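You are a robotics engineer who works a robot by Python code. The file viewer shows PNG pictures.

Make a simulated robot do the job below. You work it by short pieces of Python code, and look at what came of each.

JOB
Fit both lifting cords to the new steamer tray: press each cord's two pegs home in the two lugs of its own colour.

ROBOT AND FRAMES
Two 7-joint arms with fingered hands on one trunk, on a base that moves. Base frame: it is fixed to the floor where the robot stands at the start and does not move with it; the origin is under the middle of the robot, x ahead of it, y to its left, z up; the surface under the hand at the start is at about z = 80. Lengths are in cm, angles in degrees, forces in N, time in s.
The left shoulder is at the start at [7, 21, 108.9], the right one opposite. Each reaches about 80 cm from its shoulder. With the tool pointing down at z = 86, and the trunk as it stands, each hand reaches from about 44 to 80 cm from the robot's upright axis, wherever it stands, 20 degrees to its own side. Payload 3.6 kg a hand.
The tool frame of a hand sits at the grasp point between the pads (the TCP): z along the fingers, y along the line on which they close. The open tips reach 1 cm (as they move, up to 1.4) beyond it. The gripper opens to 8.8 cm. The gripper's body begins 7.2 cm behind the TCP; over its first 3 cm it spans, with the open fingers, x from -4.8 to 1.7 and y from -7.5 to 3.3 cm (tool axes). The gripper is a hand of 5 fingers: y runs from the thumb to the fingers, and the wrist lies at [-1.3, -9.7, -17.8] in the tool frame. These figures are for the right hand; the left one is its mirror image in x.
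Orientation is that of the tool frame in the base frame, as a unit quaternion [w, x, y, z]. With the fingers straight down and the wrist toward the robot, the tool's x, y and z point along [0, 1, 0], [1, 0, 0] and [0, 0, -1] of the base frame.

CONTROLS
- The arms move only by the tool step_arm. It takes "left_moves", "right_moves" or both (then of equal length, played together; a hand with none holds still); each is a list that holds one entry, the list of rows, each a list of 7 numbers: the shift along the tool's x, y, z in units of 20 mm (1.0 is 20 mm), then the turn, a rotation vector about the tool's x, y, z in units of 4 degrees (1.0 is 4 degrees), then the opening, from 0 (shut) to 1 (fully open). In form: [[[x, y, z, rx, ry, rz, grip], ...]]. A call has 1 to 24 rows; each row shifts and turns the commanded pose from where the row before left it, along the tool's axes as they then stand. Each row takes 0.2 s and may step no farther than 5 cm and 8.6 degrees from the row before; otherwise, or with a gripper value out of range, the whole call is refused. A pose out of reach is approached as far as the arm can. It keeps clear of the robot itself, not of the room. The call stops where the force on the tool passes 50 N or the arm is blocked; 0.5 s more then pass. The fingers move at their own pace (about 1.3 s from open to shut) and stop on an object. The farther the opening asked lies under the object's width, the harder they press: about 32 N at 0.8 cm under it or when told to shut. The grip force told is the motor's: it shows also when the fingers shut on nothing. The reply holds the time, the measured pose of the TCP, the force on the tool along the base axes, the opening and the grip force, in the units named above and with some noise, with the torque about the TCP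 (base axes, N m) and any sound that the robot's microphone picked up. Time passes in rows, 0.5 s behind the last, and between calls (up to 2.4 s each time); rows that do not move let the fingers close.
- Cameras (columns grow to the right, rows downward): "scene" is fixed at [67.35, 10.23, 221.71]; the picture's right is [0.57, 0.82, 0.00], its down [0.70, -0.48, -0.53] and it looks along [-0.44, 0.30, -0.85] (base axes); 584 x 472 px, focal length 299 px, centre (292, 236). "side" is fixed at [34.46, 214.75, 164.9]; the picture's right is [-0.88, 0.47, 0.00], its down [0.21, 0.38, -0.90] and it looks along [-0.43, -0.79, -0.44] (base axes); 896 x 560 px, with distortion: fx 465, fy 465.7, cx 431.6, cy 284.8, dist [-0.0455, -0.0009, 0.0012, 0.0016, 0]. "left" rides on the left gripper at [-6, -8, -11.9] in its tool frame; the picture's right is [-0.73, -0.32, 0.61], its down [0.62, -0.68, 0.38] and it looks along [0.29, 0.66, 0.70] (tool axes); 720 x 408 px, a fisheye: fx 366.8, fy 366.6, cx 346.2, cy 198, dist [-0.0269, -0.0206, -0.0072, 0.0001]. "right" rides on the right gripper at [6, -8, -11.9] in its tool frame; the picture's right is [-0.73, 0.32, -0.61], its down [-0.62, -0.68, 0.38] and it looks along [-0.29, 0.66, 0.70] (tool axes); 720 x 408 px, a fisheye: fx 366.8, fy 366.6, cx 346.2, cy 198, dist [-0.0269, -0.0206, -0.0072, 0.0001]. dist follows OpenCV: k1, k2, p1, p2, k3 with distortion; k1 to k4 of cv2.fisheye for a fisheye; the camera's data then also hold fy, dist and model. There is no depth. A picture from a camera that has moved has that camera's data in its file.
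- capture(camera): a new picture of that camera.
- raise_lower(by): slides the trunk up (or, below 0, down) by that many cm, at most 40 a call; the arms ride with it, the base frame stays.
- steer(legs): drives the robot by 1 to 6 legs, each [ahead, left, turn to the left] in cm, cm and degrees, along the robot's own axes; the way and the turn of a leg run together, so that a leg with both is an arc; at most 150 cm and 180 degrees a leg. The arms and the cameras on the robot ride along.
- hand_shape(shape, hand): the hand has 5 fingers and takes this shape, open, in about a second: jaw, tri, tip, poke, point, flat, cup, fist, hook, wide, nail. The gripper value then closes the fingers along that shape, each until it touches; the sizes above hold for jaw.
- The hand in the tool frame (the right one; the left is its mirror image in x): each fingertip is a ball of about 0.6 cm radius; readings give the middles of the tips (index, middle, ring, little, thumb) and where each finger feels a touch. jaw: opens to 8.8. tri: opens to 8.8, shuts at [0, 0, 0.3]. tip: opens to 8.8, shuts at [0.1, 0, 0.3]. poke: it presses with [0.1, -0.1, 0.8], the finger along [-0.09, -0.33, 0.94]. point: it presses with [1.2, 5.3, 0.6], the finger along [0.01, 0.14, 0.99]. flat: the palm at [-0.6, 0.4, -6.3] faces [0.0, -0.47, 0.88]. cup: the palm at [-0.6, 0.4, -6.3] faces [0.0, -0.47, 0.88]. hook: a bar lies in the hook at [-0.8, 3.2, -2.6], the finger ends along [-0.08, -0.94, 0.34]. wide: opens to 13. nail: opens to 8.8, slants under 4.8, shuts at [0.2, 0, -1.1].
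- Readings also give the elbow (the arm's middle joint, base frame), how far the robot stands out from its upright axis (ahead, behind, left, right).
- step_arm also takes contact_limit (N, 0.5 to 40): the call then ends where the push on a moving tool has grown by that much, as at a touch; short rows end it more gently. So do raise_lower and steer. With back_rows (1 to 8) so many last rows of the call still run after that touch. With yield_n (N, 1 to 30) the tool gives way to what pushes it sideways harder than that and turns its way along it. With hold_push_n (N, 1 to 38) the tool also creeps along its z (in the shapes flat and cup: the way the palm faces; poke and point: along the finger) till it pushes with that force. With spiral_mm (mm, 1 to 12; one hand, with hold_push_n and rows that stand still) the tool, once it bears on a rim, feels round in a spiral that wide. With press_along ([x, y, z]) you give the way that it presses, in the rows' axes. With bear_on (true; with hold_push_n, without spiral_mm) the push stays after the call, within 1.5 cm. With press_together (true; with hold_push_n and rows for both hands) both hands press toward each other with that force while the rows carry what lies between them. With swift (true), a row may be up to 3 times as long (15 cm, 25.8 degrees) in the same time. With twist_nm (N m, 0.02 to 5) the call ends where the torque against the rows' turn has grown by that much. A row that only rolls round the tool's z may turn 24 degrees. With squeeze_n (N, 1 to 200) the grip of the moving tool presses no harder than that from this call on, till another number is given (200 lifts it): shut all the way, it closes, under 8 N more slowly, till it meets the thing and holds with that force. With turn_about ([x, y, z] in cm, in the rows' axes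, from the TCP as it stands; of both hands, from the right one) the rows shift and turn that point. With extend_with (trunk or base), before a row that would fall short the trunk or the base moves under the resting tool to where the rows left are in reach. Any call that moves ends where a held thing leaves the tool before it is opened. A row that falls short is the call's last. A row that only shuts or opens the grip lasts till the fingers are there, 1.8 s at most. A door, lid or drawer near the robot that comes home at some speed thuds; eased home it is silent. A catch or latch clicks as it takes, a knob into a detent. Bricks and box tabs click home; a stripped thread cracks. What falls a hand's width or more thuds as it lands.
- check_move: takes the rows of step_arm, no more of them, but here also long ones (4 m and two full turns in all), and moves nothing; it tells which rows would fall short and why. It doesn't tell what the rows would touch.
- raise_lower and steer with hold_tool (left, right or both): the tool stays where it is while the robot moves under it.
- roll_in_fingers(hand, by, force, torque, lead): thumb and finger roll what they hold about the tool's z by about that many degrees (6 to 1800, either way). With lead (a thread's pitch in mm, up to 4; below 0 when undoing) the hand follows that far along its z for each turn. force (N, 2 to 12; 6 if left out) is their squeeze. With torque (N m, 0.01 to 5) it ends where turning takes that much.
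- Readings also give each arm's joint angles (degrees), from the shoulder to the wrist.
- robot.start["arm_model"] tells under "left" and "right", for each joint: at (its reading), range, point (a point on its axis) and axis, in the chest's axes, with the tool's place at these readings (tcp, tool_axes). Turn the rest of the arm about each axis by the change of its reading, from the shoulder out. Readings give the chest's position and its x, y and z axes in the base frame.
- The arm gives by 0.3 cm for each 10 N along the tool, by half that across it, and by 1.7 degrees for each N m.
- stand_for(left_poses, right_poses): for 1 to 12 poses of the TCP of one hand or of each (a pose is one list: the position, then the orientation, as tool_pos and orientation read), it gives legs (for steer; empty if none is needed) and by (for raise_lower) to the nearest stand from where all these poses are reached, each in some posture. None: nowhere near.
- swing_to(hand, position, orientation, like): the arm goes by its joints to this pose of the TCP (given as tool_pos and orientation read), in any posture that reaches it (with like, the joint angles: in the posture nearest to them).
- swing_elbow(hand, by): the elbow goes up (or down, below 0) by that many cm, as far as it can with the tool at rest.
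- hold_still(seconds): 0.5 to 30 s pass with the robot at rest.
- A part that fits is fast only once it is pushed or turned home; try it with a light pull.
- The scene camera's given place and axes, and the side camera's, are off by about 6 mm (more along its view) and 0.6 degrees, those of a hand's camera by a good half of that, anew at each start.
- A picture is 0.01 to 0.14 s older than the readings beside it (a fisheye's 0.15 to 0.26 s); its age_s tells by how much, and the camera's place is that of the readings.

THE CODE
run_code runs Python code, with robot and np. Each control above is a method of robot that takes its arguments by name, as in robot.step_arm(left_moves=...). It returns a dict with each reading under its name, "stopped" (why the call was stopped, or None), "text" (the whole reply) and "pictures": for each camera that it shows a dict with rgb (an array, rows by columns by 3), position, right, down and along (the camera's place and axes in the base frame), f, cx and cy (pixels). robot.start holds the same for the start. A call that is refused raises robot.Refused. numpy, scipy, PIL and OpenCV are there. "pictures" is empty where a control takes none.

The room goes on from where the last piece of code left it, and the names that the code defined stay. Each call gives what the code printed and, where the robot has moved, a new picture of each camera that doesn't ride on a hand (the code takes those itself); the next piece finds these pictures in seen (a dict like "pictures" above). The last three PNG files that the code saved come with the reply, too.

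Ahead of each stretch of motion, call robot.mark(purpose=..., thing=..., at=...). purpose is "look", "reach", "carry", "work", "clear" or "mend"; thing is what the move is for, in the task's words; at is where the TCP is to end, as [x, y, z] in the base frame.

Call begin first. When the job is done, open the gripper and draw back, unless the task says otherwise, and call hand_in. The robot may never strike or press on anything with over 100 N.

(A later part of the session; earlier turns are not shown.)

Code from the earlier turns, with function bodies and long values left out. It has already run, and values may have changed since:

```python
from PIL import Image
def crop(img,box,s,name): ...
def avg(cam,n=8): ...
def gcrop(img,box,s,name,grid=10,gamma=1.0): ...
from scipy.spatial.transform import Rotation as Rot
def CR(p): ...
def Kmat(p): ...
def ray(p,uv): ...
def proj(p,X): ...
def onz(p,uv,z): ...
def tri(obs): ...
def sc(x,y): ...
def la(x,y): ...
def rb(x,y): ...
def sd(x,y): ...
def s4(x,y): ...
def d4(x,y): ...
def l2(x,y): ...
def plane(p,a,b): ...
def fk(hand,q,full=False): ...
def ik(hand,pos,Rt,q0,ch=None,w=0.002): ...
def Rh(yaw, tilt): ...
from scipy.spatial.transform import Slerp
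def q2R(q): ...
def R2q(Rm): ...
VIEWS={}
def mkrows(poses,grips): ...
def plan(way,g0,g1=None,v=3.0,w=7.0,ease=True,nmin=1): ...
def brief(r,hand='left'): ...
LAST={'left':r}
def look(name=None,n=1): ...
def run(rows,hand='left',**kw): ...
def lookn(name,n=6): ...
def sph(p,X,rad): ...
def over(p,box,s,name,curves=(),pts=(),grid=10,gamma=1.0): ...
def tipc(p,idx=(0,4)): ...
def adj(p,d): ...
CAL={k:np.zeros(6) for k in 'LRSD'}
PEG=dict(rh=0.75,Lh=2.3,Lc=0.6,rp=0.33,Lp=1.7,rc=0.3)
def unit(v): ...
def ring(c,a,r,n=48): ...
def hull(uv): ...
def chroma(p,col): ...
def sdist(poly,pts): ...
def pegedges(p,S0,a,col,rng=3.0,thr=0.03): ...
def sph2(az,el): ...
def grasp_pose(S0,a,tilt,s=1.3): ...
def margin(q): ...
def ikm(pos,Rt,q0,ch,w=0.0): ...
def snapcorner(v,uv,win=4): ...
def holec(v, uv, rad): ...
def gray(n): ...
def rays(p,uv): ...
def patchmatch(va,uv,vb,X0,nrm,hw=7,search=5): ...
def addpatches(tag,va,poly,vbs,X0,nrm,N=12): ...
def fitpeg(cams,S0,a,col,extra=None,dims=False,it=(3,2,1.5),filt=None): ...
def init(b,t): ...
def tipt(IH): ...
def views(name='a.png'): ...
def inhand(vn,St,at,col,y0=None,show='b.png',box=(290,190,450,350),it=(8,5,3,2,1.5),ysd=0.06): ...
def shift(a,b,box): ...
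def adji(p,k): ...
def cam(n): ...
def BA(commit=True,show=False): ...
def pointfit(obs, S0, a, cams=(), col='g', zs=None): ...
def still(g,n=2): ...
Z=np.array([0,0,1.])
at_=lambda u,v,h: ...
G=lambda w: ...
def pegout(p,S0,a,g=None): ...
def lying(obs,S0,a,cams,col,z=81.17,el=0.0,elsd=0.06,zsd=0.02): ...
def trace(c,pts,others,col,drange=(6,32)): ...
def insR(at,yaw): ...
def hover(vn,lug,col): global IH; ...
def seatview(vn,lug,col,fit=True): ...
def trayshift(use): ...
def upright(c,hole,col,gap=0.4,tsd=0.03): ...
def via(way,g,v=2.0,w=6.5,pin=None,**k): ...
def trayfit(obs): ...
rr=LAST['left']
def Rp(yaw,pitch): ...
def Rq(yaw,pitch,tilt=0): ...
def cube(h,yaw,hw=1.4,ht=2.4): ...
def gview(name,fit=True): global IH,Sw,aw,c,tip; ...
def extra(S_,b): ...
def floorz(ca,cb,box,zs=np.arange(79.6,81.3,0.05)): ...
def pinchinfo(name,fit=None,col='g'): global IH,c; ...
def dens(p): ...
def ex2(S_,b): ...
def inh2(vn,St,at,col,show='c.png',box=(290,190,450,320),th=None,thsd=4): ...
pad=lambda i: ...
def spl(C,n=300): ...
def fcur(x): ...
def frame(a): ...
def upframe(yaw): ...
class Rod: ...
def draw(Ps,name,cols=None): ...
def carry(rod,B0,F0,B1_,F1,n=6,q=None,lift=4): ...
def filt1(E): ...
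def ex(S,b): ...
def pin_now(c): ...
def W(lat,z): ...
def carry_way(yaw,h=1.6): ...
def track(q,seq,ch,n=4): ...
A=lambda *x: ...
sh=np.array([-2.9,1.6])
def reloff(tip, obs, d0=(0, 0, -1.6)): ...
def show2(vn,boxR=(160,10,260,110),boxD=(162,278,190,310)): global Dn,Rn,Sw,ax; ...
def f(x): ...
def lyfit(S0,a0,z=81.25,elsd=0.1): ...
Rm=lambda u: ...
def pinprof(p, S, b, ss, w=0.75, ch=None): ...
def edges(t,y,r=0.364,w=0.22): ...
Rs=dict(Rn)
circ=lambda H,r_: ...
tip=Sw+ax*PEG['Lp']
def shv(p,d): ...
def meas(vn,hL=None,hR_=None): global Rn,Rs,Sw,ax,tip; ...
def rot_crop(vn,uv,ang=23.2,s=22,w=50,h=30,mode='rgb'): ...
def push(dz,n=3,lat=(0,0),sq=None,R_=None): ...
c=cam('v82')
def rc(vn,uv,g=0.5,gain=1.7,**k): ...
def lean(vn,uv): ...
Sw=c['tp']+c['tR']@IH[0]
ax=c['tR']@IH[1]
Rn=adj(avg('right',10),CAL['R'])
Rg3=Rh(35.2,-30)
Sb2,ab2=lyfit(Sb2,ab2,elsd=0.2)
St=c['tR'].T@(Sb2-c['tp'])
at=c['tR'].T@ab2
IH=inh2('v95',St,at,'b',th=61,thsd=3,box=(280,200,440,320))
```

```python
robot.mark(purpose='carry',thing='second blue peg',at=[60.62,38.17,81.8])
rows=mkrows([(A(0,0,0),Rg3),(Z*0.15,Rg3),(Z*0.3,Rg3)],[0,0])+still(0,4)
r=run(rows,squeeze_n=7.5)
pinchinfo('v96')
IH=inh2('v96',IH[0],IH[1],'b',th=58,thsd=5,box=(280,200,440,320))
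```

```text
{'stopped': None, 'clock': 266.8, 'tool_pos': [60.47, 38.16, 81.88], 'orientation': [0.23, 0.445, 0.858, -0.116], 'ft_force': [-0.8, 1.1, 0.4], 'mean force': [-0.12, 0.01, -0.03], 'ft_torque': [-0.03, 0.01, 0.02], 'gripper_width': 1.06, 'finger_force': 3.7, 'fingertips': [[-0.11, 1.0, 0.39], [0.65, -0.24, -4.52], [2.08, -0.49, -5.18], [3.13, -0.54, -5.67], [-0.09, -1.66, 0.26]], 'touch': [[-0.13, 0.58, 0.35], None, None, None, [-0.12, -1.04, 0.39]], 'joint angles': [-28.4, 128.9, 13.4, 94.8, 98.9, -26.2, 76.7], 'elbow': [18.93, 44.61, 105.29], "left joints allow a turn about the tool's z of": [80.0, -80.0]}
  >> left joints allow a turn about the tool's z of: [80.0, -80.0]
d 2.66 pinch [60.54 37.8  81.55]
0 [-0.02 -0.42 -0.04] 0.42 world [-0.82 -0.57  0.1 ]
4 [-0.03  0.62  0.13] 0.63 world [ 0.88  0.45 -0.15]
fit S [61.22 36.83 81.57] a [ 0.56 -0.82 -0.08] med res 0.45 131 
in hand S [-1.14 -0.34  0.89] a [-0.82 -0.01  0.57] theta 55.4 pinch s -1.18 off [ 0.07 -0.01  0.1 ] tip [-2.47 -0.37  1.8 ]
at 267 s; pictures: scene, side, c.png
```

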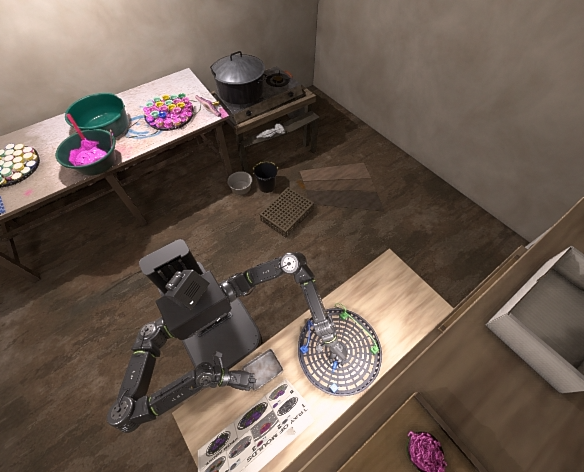

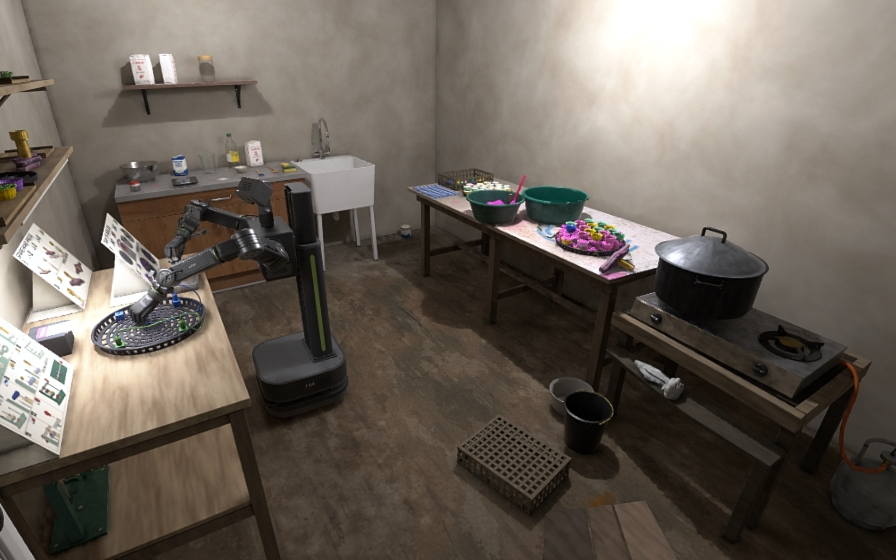

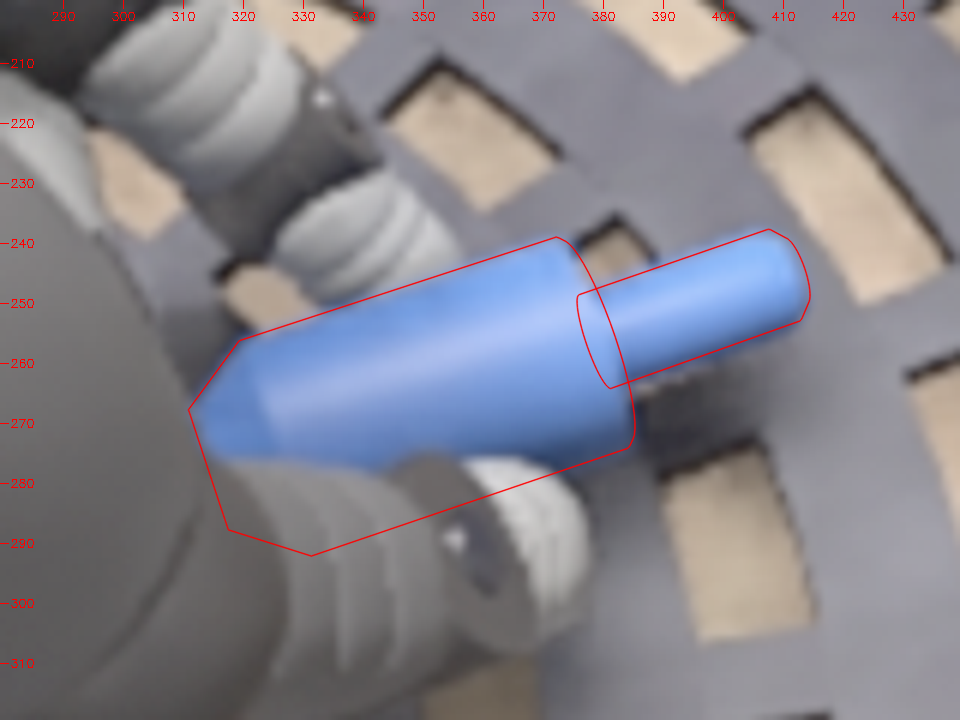

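```python
r=run(still(0,4),squeeze_n=11)
pinchinfo('v97')
IH=inh2('v97',IH[0],IH[1],'b',th=58,thsd=5,box=(280,200,440,320))
```

```text
{'stopped': None, 'clock': 267.7, 'tool_pos': [60.47, 38.16, 81.88], 'orientation': [0.23, 0.445, 0.858, -0.116], 'ft_force': [-0.4, -0.2, 0.4], 'mean force': [0.01, -0.04, 0.15], 'ft_torque': [0.0, 0.04, 0.0], 'gripper_width': 0.7, 'finger_force': 4.8, 'fingertips': [[0.0, 0.94, 0.37], [0.65, -0.33, -4.64], [2.09, -0.53, -5.21], [3.16, -0.49, -5.87], [-0.2, -1.5, 0.31]], 'touch': [[-0.02, 0.56, 0.4], None, None, None, [-0.16, -1.08, 0.3]], 'joint angles': [-28.4, 128.9, 13.4, 94.8, 98.9, -26.2, 76.7], 'elbow': [18.93, 44.61, 105.29], "left joints allow a turn about the tool's z of": [80.0, -80.0]}
  >> left joints allow a turn about the tool's z of: [80.0, -80.0]
d 2.45 pinch [60.59 37.83 81.52]
0 [-0.02 -0.38  0.03] 0.38 world [-0.76 -0.64 -0.05]
4 [ 0.04  0.42 -0.01] 0.42 world [ 0.76  0.65 -0.02]
fit S [61.27 36.85 81.49] a [ 0.57 -0.82 -0.09] med res 0.44 127 
in hand S [-1.12 -0.28  0.96] a [-0.82 -0.01  0.57] theta 54.9 pinch s -1.19 off [ 0.04 -0.    0.06] tip [-2.43 -0.29  1.88]
at 268 s; pictures: scene, side, c.png
```

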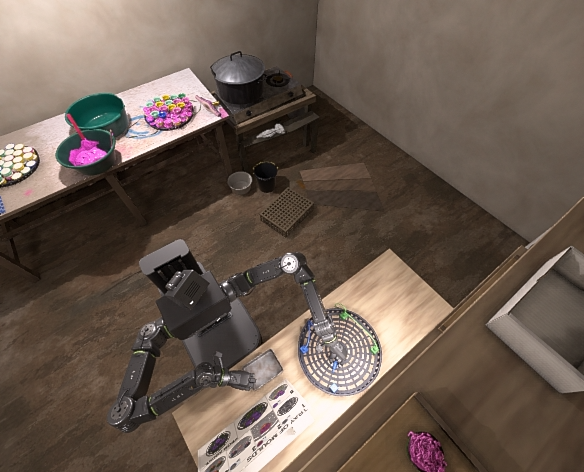

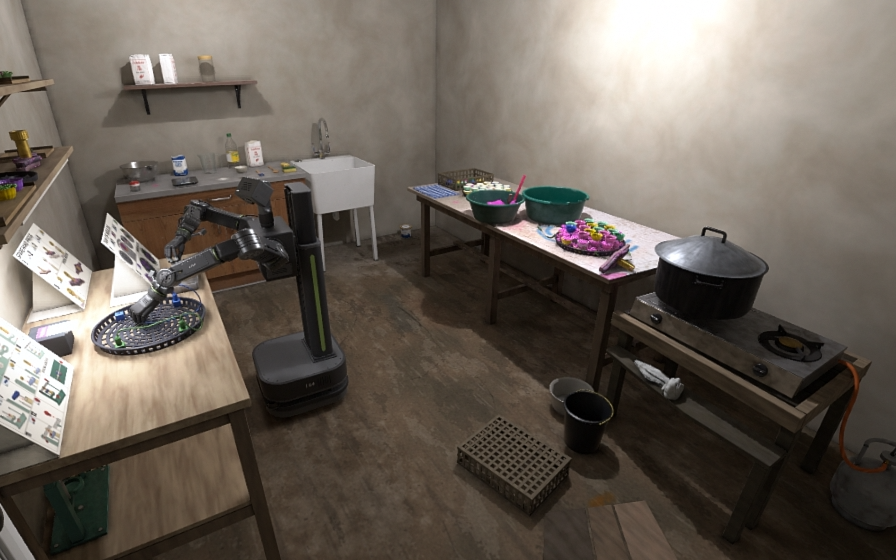

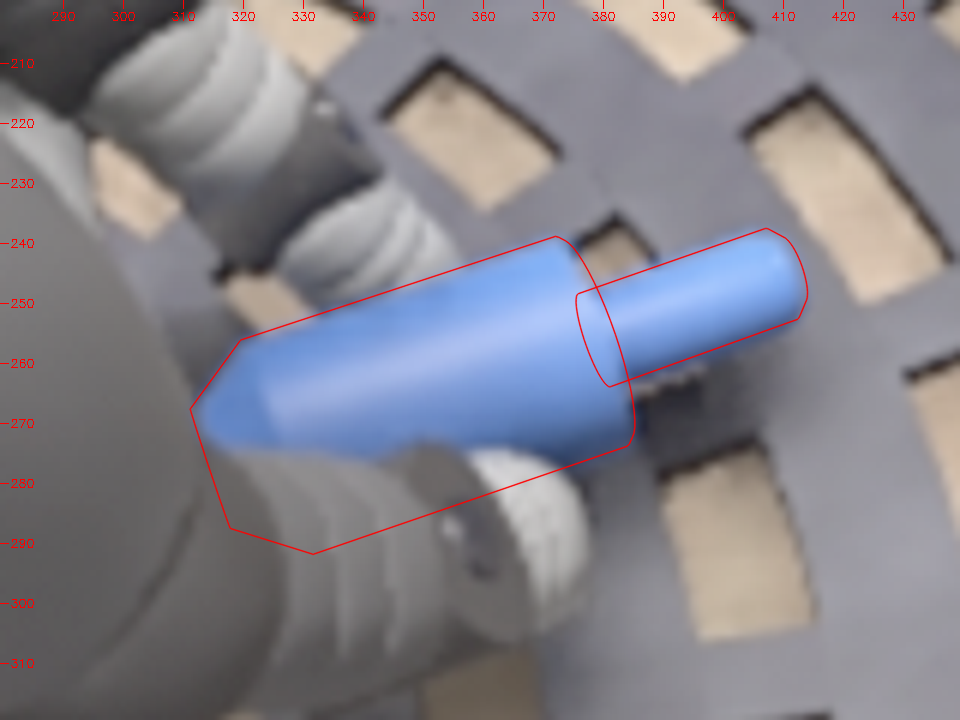

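```python
r=run(still(0,4),squeeze_n=14)
pinchinfo('v98')
IH=inh2('v98',IH[0],IH[1],'b',th=58,thsd=5,box=(280,200,440,320))
```

```text
{'stopped': None, 'clock': 268.6, 'tool_pos': [60.47, 38.16, 81.88], 'orientation': [0.23, 0.445, 0.858, -0.116], 'ft_force': [-0.4, -0.4, -0.2], 'mean force': [-0.13, -0.15, 0.01], 'ft_torque': [-0.02, 0.0, 0.02], 'gripper_width': 0.76, 'finger_force': 6.5, 'fingertips': [[-0.08, 0.89, 0.39], [0.69, -0.21, -4.91], [2.14, -0.4, -5.46], [3.1, -0.33, -5.9], [-0.2, -1.5, 0.31]], 'touch': [[-0.13, 0.58, 0.43], None, None, None, [-0.11, -1.18, 0.29]], 'joint angles': [-28.4, 128.9, 13.4, 94.8, 98.9, -26.2, 76.7], 'elbow': [18.93, 44.61, 105.29], "left joints allow a turn about the tool's z of": [80.0, -80.0]}
  >> left joints allow a turn about the tool's z of: [80.0, -80.0]
d 2.39 pinch [60.59 37.78 81.53]
0 [-0.05 -0.31  0.04] 0.32 world [-0.68 -0.73 -0.04]
4 [ 0.09  0.32 -0.02] 0.33 world [ 0.63  0.77 -0.08]
fit S [61.27 36.83 81.52] a [ 0.57 -0.81 -0.09] med res 0.49 129 
in hand S [-1.15 -0.3   0.95] a [-0.82 -0.    0.57] theta 55.2 pinch s -1.17 off [ 0.05 -0.01  0.07] tip [-2.47 -0.3   1.86]
at 269 s; pictures: scene, side, c.png
```

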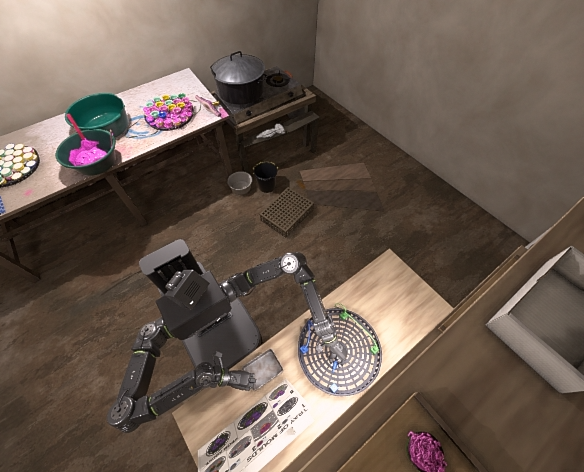

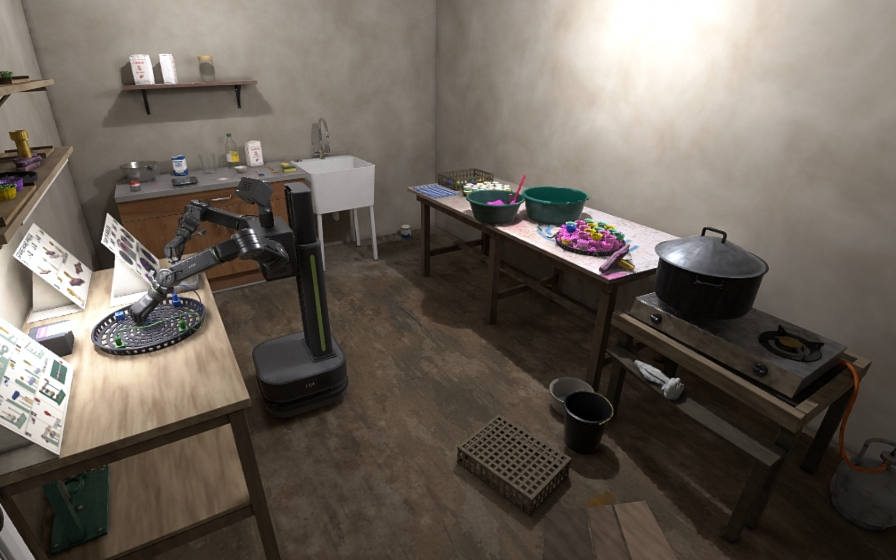

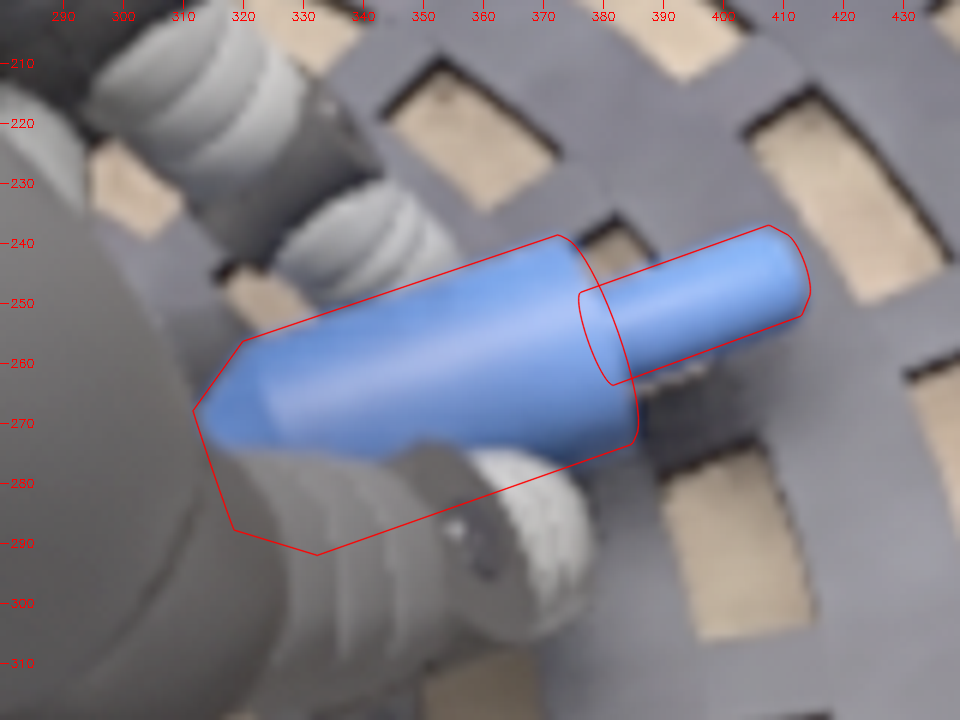

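```python
at=unit(A(-np.sin(np.radians(57)),0,np.cos(np.radians(57))))
pcT=(c['tips'][0]+c['tips'][4])/2
Ri=insR(at,-35); HB=A(66.98,32.21,83.03)
tipT=IH[0]+IH[1]*PEG['Lp']; print('tipT',tipT,'pc',pcT)
p0=A(60.52,38.16,81.84)
sl=Slerp([0,1],Rot.from_matrix([Rg3,Ri])); S_=lambda u:sl(u).as_matrix()
pf=HB+Z*0.8-Ri@tipT+Ri@pcT
way=[(p0+Rg3@pcT,Rg3),(A(61.2,37.3,84.6),S_(0.08)),(A(64,34.8,88.3),S_(0.55)),(pf+Z*1.9,Ri),(pf,Ri)]
rows,poses=via(way,0,v=1.3,w=6.0,pin=pcT)
print(len(rows))
for p,R_ in poses[::2]: print(p.round(1),'tip',(p+R_@tipT).round(1),'cam',(p+R_@A(-6,-8,-11.9)).round(1),'wrist',(p+R_@A(1.3,-9.7,-17.8)).round(1))
print(robot.check_move(left_moves=[rows[:24]])['text'])
Sn,Dn=views('a.png')
```

```text
tipT [-2.47 -0.3   1.86] pc [-0.14 -0.3   0.35]
26
[60.5 38.2 81.8] tip [62.  35.5 81.5] cam [53.5 34.2 95.1] wrist [46.8 40.8 96.6]
[60.9 37.9 83.6] tip [62.3 35.2 83. ] cam [53.8 33.4 96.6] wrist [47.3 40.1 98.5]
[61.3 37.7 84.9] tip [62.6 34.9 84.2] cam [54.  32.5 97.6] wrist [ 47.8  39.4 100. ]
[61.8 37.3 85.9] tip [62.9 34.6 84.9] cam [54.  31.1 97.9] wrist [ 48.4  38.1 101.2]
[62.4 36.7 87. ] tip [63.2 34.2 85.5] cam [54.  29.7 98. ] wrist [ 49.   36.5 102.2]
[63.  36.1 87.9] tip [63.6 33.7 86. ] cam [53.9 28.2 97.7] wrist [ 49.5  34.8 103. ]
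[63.6 35.4 88.5] tip [64.  33.3 86.2] cam [53.7 26.9 96.9] wrist [ 50.   32.9 103.3]
[64.3 34.7 88.8] tip [64.5 33.  86.2] cam [53.5 25.9 95.7] wrist [ 50.3  31.1 103.1]
[65.2 33.9 88.8] tip [65.2 32.6 86. ] cam [53.4 25.2 94.3] wrist [ 50.8  29.4 102.4]
[66.  33.  88.9] tip [66.  32.2 85.9] cam [53.5 24.8 92.9] wrist [ 51.2  27.8 101.7]
[66.7 32.4 88.9] tip [66.6 32.  85.8] cam [53.4 24.8 91.8] wrist [ 51.3  26.7 100.9]
[67.  32.  88.8] tip [66.9 32.  85.7] cam [53.2 25.1 90.9] wrist [ 51.3  26.  100.2]
[67.1 31.9 88.7] tip [67.  32.2 85.6] cam [52.9 25.6 90.1] wrist [51.  25.8 99.5]
[67.1 31.9 86.9] tip [67.  32.2 83.8] cam [52.9 25.6 88.4] wrist [51.  25.8 97.7]
every row is in reach
left fingertips at the last pose, as now bent (base frame): [[68.0, 31.6, 88.4], [64.8, 28.9, 91.9], [64.8, 29.3, 93.4], [64.9, 29.4, 94.5], [66.0, 32.9, 88.5]]
at 269 s; pictures: scene, side, a.png
```

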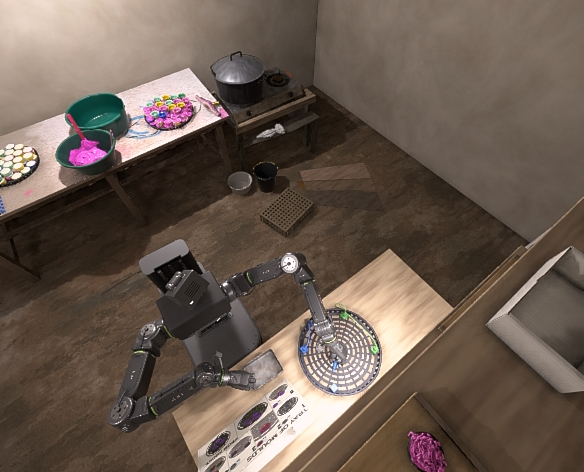

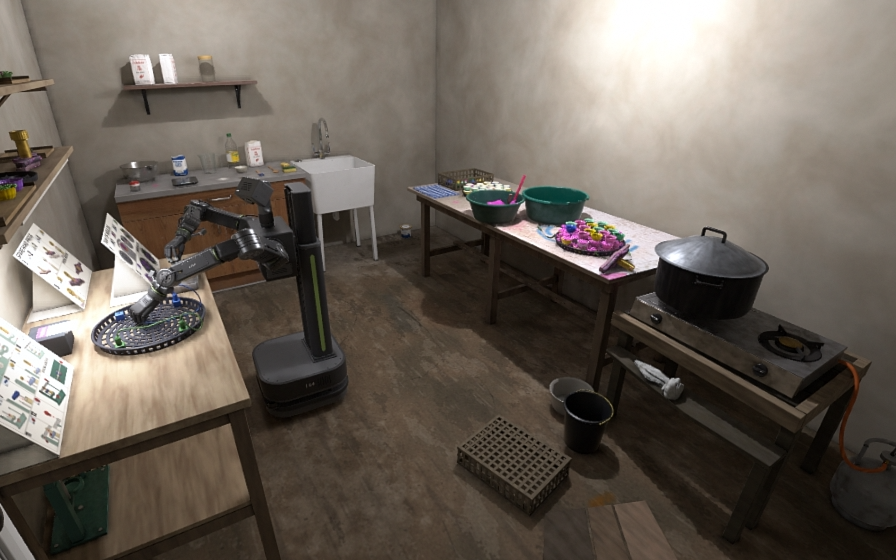

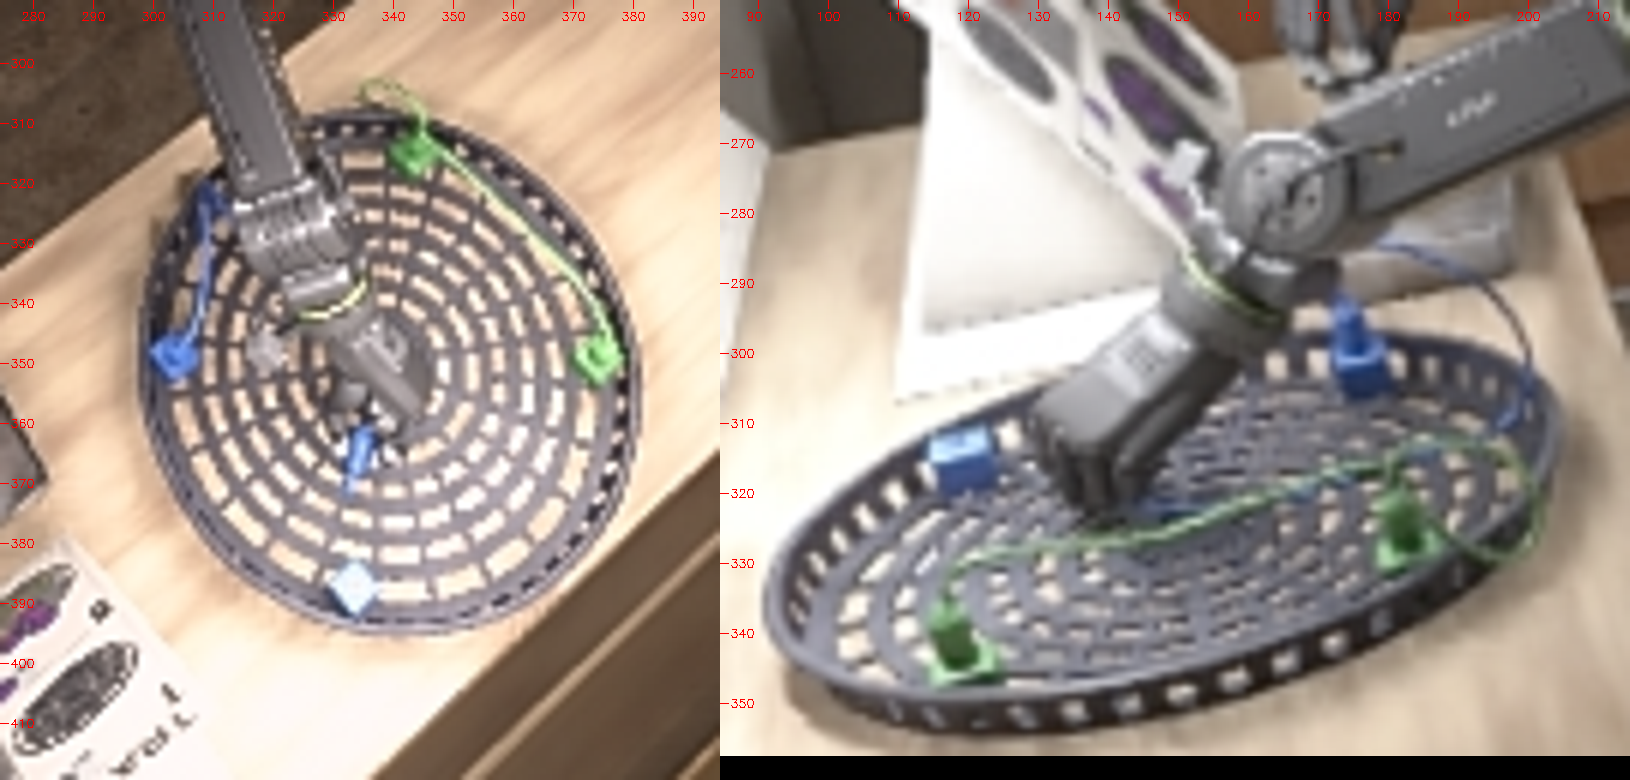

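```python
pf=HB+Z*1.0-Ri@tipT+Ri@pcT
way=[(p0+Rg3@pcT,Rg3),(A(61.2,37.3,84.6),S_(0.08)),(A(64,34.8,88.0),S_(0.55)),(pf+Z*1.4,Ri),(pf,Ri)]
rows,poses=via(way,0,v=1.5,w=6.3,pin=pcT); print(len(rows))
t=robot.check_move(left_moves=[rows[:24]])['text']; print(t); assert t.startswith('every') and len(rows)<=24
robot.mark(purpose='carry',thing='second blue peg to the far blue lug',at=[float(v) for v in poses[-1][0]])
r=run(rows)
pinchinfo('v99')
IH=inh2('v99',IH[0],IH[1],'b',th=57,thsd=5,box=(280,200,440,320))
Image.fromarray(c['rgb']).save('a.png')
```

```text
24
every row is in reach
left fingertips at the last pose, as now bent (base frame): [[68.1, 31.6, 86.8], [64.8, 28.9, 90.4], [64.9, 29.3, 91.8], [64.9, 29.4, 92.9], [66.0, 32.9, 86.9]]
{'stopped': None, 'clock': 274.0, 'tool_pos': [67.11, 31.79, 87.05], 'orientation': [-0.222, 0.777, 0.406, 0.427], 'ft_force': [-0.4, 0.1, -0.8], 'ft_torque': [0.0, -0.01, 0.05], 'gripper_width': 0.76, 'finger_force': 6.3, 'fingertips': [[-0.08, 0.89, 0.39], [0.69, -0.21, -4.91], [2.14, -0.4, -5.46], [3.1, -0.33, -5.9], [-0.2, -1.5, 0.31]], 'touch': [[-0.1, 0.6, 0.52], None, None, None, [-0.11, -1.07, 0.37]], 'joint angles': [-46.7, 138.3, 42.5, 94.8, 50.5, -46.4, 19.1], 'elbow': [25.66, 39.94, 104.23], "left joints allow a turn about the tool's z of": [60.0, -50.0]}
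  >> left joints allow a turn about the tool's z of: [60.0, -50.0]
d 2.39 pinch [66.93 32.24 86.7 ]
0 [-0.02 -0.29  0.13] 0.32 world [-0.57  0.77 -0.27]
4 [0.09 0.43 0.06] 0.44 world [ 0.92 -0.37  0.1 ]
fit S [66.97 32.2  85.55] a [ 0.02 -0.04 -1.  ] med res 0.4 126 
in hand S [-1.11 -0.25  0.96] a [-0.86  0.04  0.51] theta 59.2 pinch s -1.15 off [-0.01 -0.01 -0.02] tip [-2.49 -0.2   1.79]
at 274 s; pictures: scene, side, c.png, a.png
```

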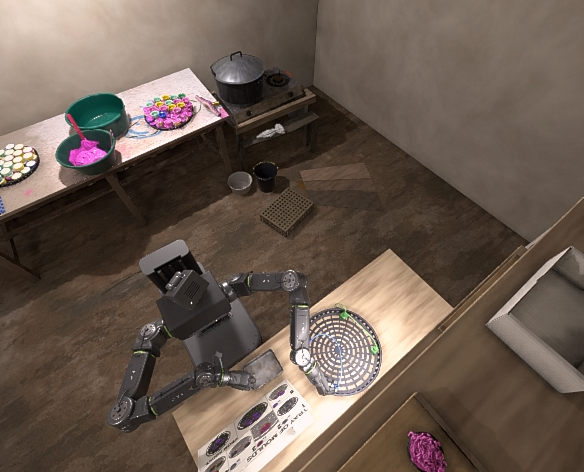

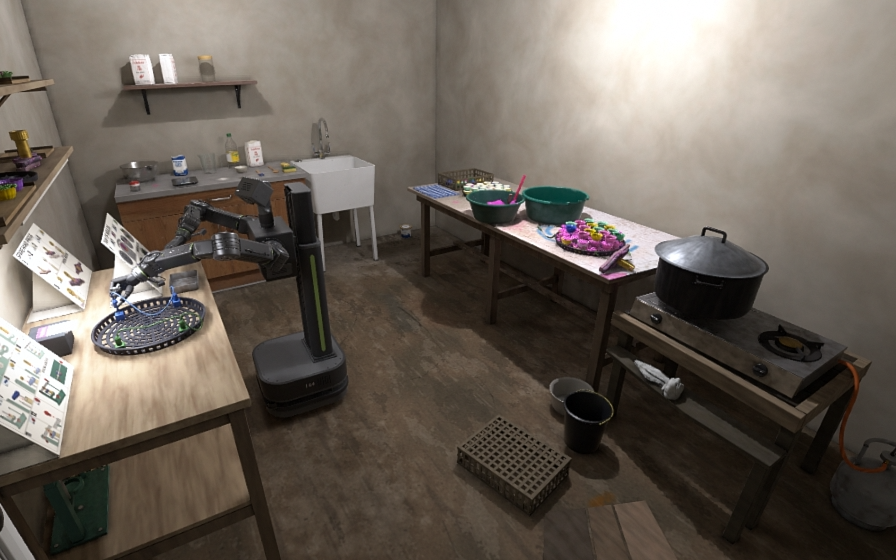

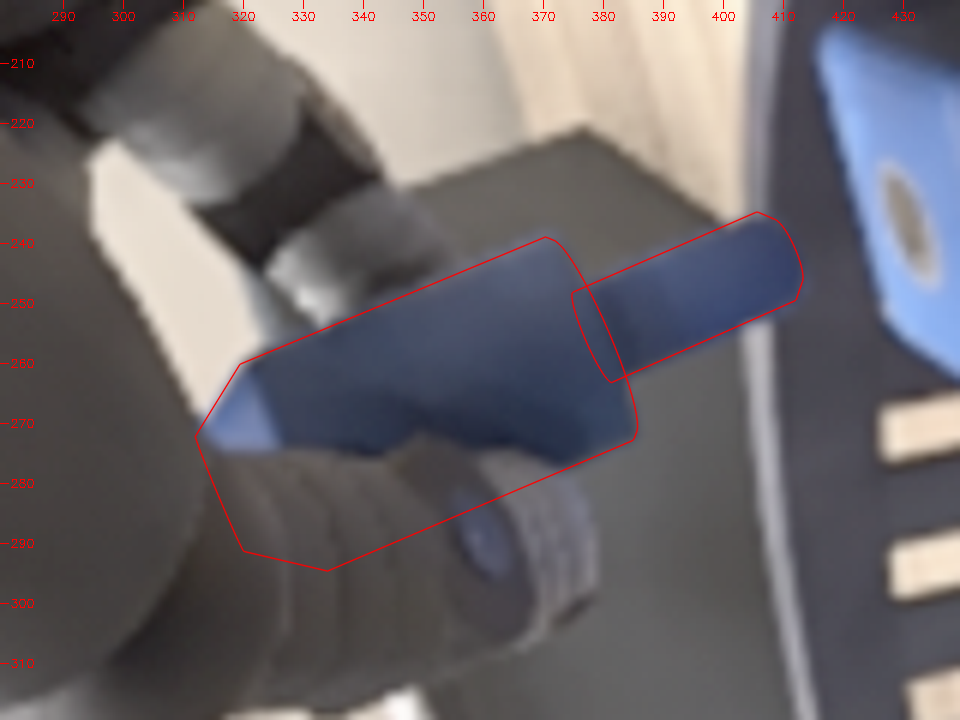

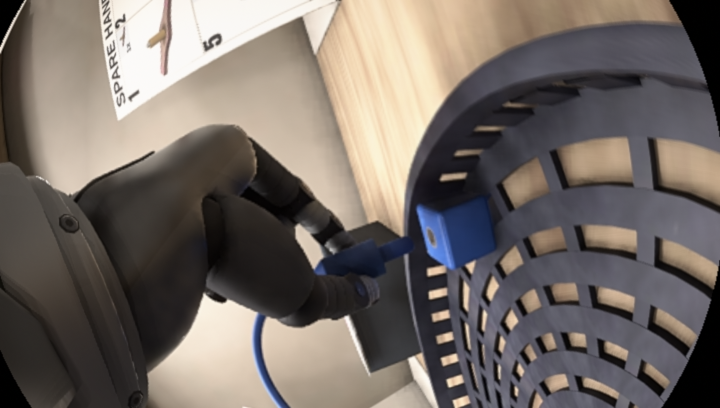

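```python
print(sh); meas('v100'); Image.fromarray(Rn['rgb']).save('a.png')
```

```text
[-2.9  1.6]
d 2.39 pinch [66.94 32.25 86.71]
0 [-0.02 -0.29  0.13] 0.32 world [-0.57  0.77 -0.27]
4 [0.09 0.43 0.06] 0.44 world [ 0.92 -0.37  0.1 ]
tip [67.01 32.14 83.95]
L (0.25, 0.6) red (array([-0.38,  0.34]), -0.018) blueness (array([-0.36,  0.38]), 0.008)
L (0.7, 1.1) red (array([-0.4 ,  0.33]), -0.035) blueness (array([-0.37,  0.38]), 0.003)
R (0.25, 0.6) red (array([-0.4 ,  0.49]), 0.042) blueness (array([-0.19,  0.45]), 0.129)
R (0.7, 1.1) red (array([-0.38,  0.4 ]), 0.009) blueness (array([-0.18,  0.37]), 0.096)
model hole px [429.36 235.73] [324.92 119.69]
at 275 s; pictures: b.png, a.png
```

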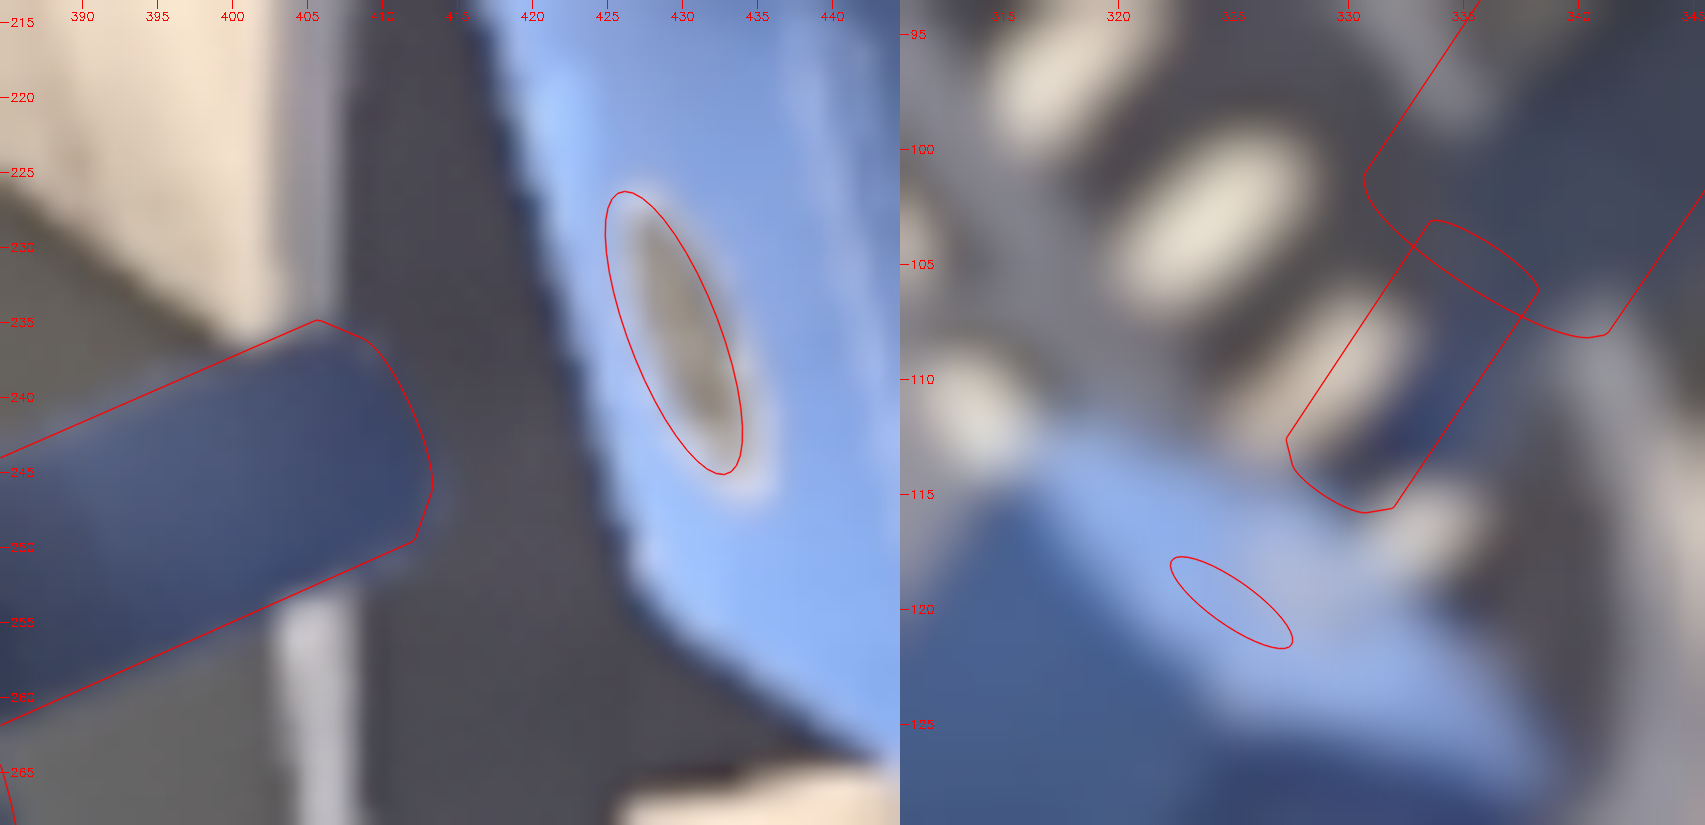

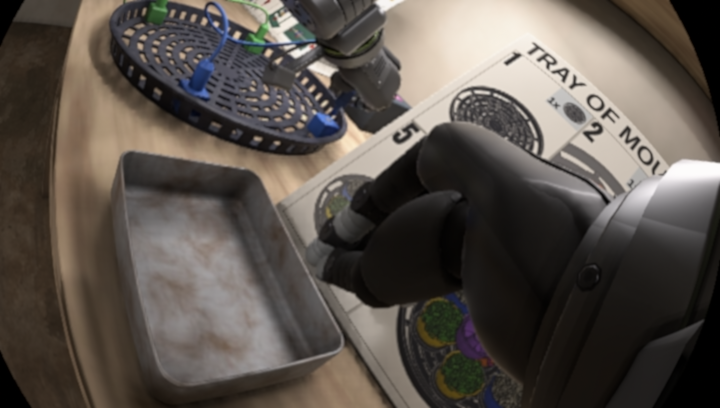

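```python
hR=holec('Rx',(327.8,118.6),4.0); print('hole R',hR)
im=Rn['rgb'].astype(float)
# redness map to find the hole's centre
sub=im[110:128,318:340]; rb=sub[...,0]/sub[...,2]
np.set_printoptions(linewidth=200); print((rb*100).astype(int)[3:15,4:18])
sh=np.array([0.0,0.5]); meas('v101')
i=gcrop(Rn['rgb'],(305,70,375,140),12,'a.png',10,0.5)
Image.fromarray(i).save('a.png')
```

```text
hole R [329.57 116.29]
[[ 58  63  75  90 100 105 107 102  87  63  46  42  46  54]
 [ 50  53  58  67  75  78  76  71  66  68  72  76  75  74]
 [ 46  47  50  53  58  60  59  56  60  81  94  98  97  96]
 [ 43  45  47  51  55  58  57  57  64  84  99 105 106 106]
 [ 44  44  47  52  59  62  62  61  67  81  95 103 108 109]
 [ 45  45  48  54  62  68  68  67  69  76  86  95 100 104]
 [ 46  47  48  53  61  69  72  70  68  68  71  74  79  83]
 [ 46  46  48  51  57  64  68  69  65  61  59  57  56  59]
 [ 43  45  47  50  53  57  61  62  59  56  53  52  52  56]
 [ 37  42  46  50  51  53  55  55  54  52  51  50  52  57]
 [ 32  38  45  50  51  50  50  51  50  50  49  48  50  52]
 [ 31  36  44  49  49  48  48  48  48  48  47  46  47  49]]
d 2.39 pinch [66.94 32.25 86.71]
0 [-0.02 -0.29  0.13] 0.32 world [-0.57  0.77 -0.27]
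4 [0.09 0.43 0.06] 0.44 world [ 0.92 -0.37  0.1 ]
tip [67.01 32.14 83.95]
L (0.25, 0.6) red (array([-0.38,  0.34]), -0.018) blueness (array([-0.36,  0.38]), 0.008)
L (0.7, 1.1) red (array([-0.4 ,  0.33]), -0.035) blueness (array([-0.37,  0.38]), 0.004)
R (0.25, 0.6) red (array([-0.24,  0.4 ]), 0.084) blueness (array([-0.34,  0.31]), -0.013)
R (0.7, 1.1) red (array([-0.31,  0.3 ]), -0.003) blueness (array([-0.25,  0.34]), 0.044)
model hole px [429.36 235.73] [327.82 118.59]
at 275 s; pictures: b.png, a.png
```

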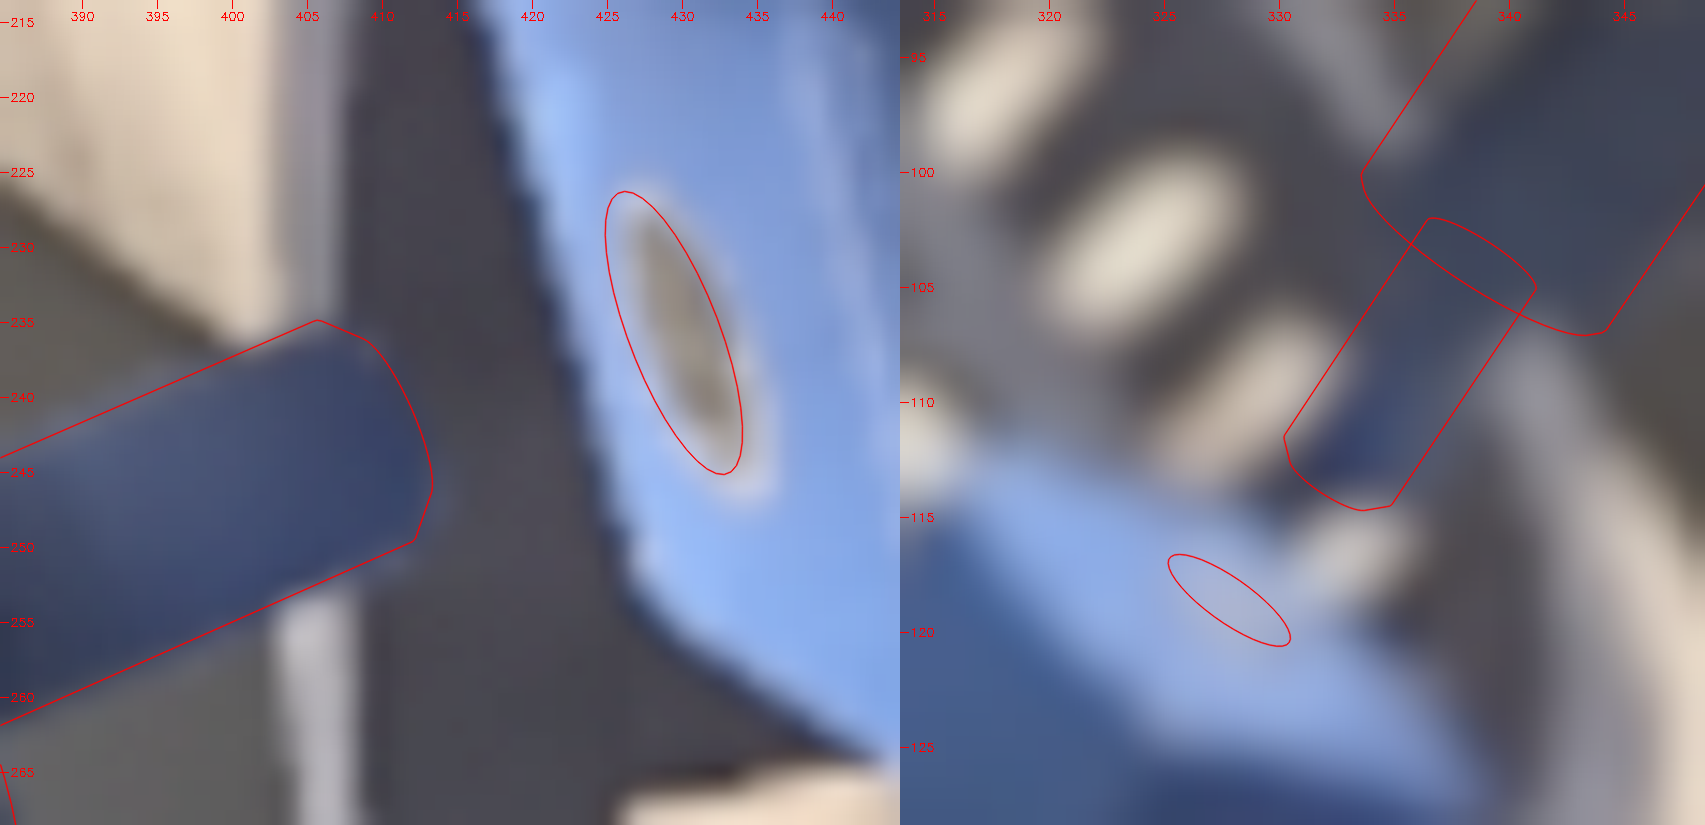

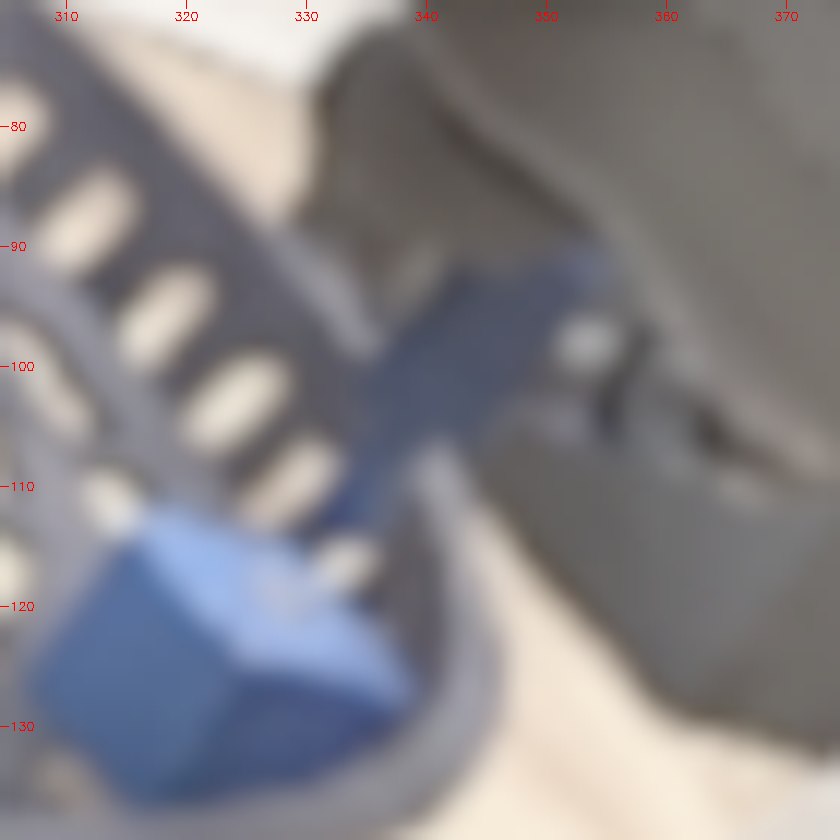

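```python
hL=holec('v101',(430.4,236.2),10.5); print(hL)
d=reloff(tip,[(c,A(430.4,236.2),A(0.2,0),1.0),(Rs,A(328.1,118.9),A(0.2,0.1),1.0)],d0=(0,0,-0.9))
print('axis',ax, 'L view dir',unit(tip-c['position']),'R view dir',unit(tip-Rs['position']))
u=proj(c,Sw).ravel(); lean('v101',u)
im=Rn['rgb'].astype(float); bl=(im[...,2]-im[...,0])/(im.sum(-1)+30); blm=np.clip((bl+0.02)/0.2,0,1)*255
q=dict(Rs); q['rgb']=np.repeat(blm[...,None],3,2).astype(np.uint8)
over(q,(315,78,365,128),18,'b.png',pegout(Rs,Sw,ax)+[proj(Rs,circ(HB,0.42))],grid=5)
Dn=adj(avg('side',12),CAL['D']); u=proj(Dn,Sw).ravel().astype(int); over(Dn,(u[0]-22,u[1]-22,u[0]+22,u[1]+22),20,'c.png',pegout(Dn,Sw,ax)+[proj(Dn,circ(HB,0.42))],grid=5,gamma=0.8)
```

```text
[426.52 238.97]
hole - tip [ 0.11  0.17 -1.  ] res [-0.03  0.01 -0.05  0.06] sd [0.38 0.19 0.14]
axis [ 0.02 -0.04 -1.  ] L view dir [ 0.89  0.39 -0.25] R view dir [ 0.69  0.66 -0.28]
at 275 s; pictures: a.png, b.png, c.png
```

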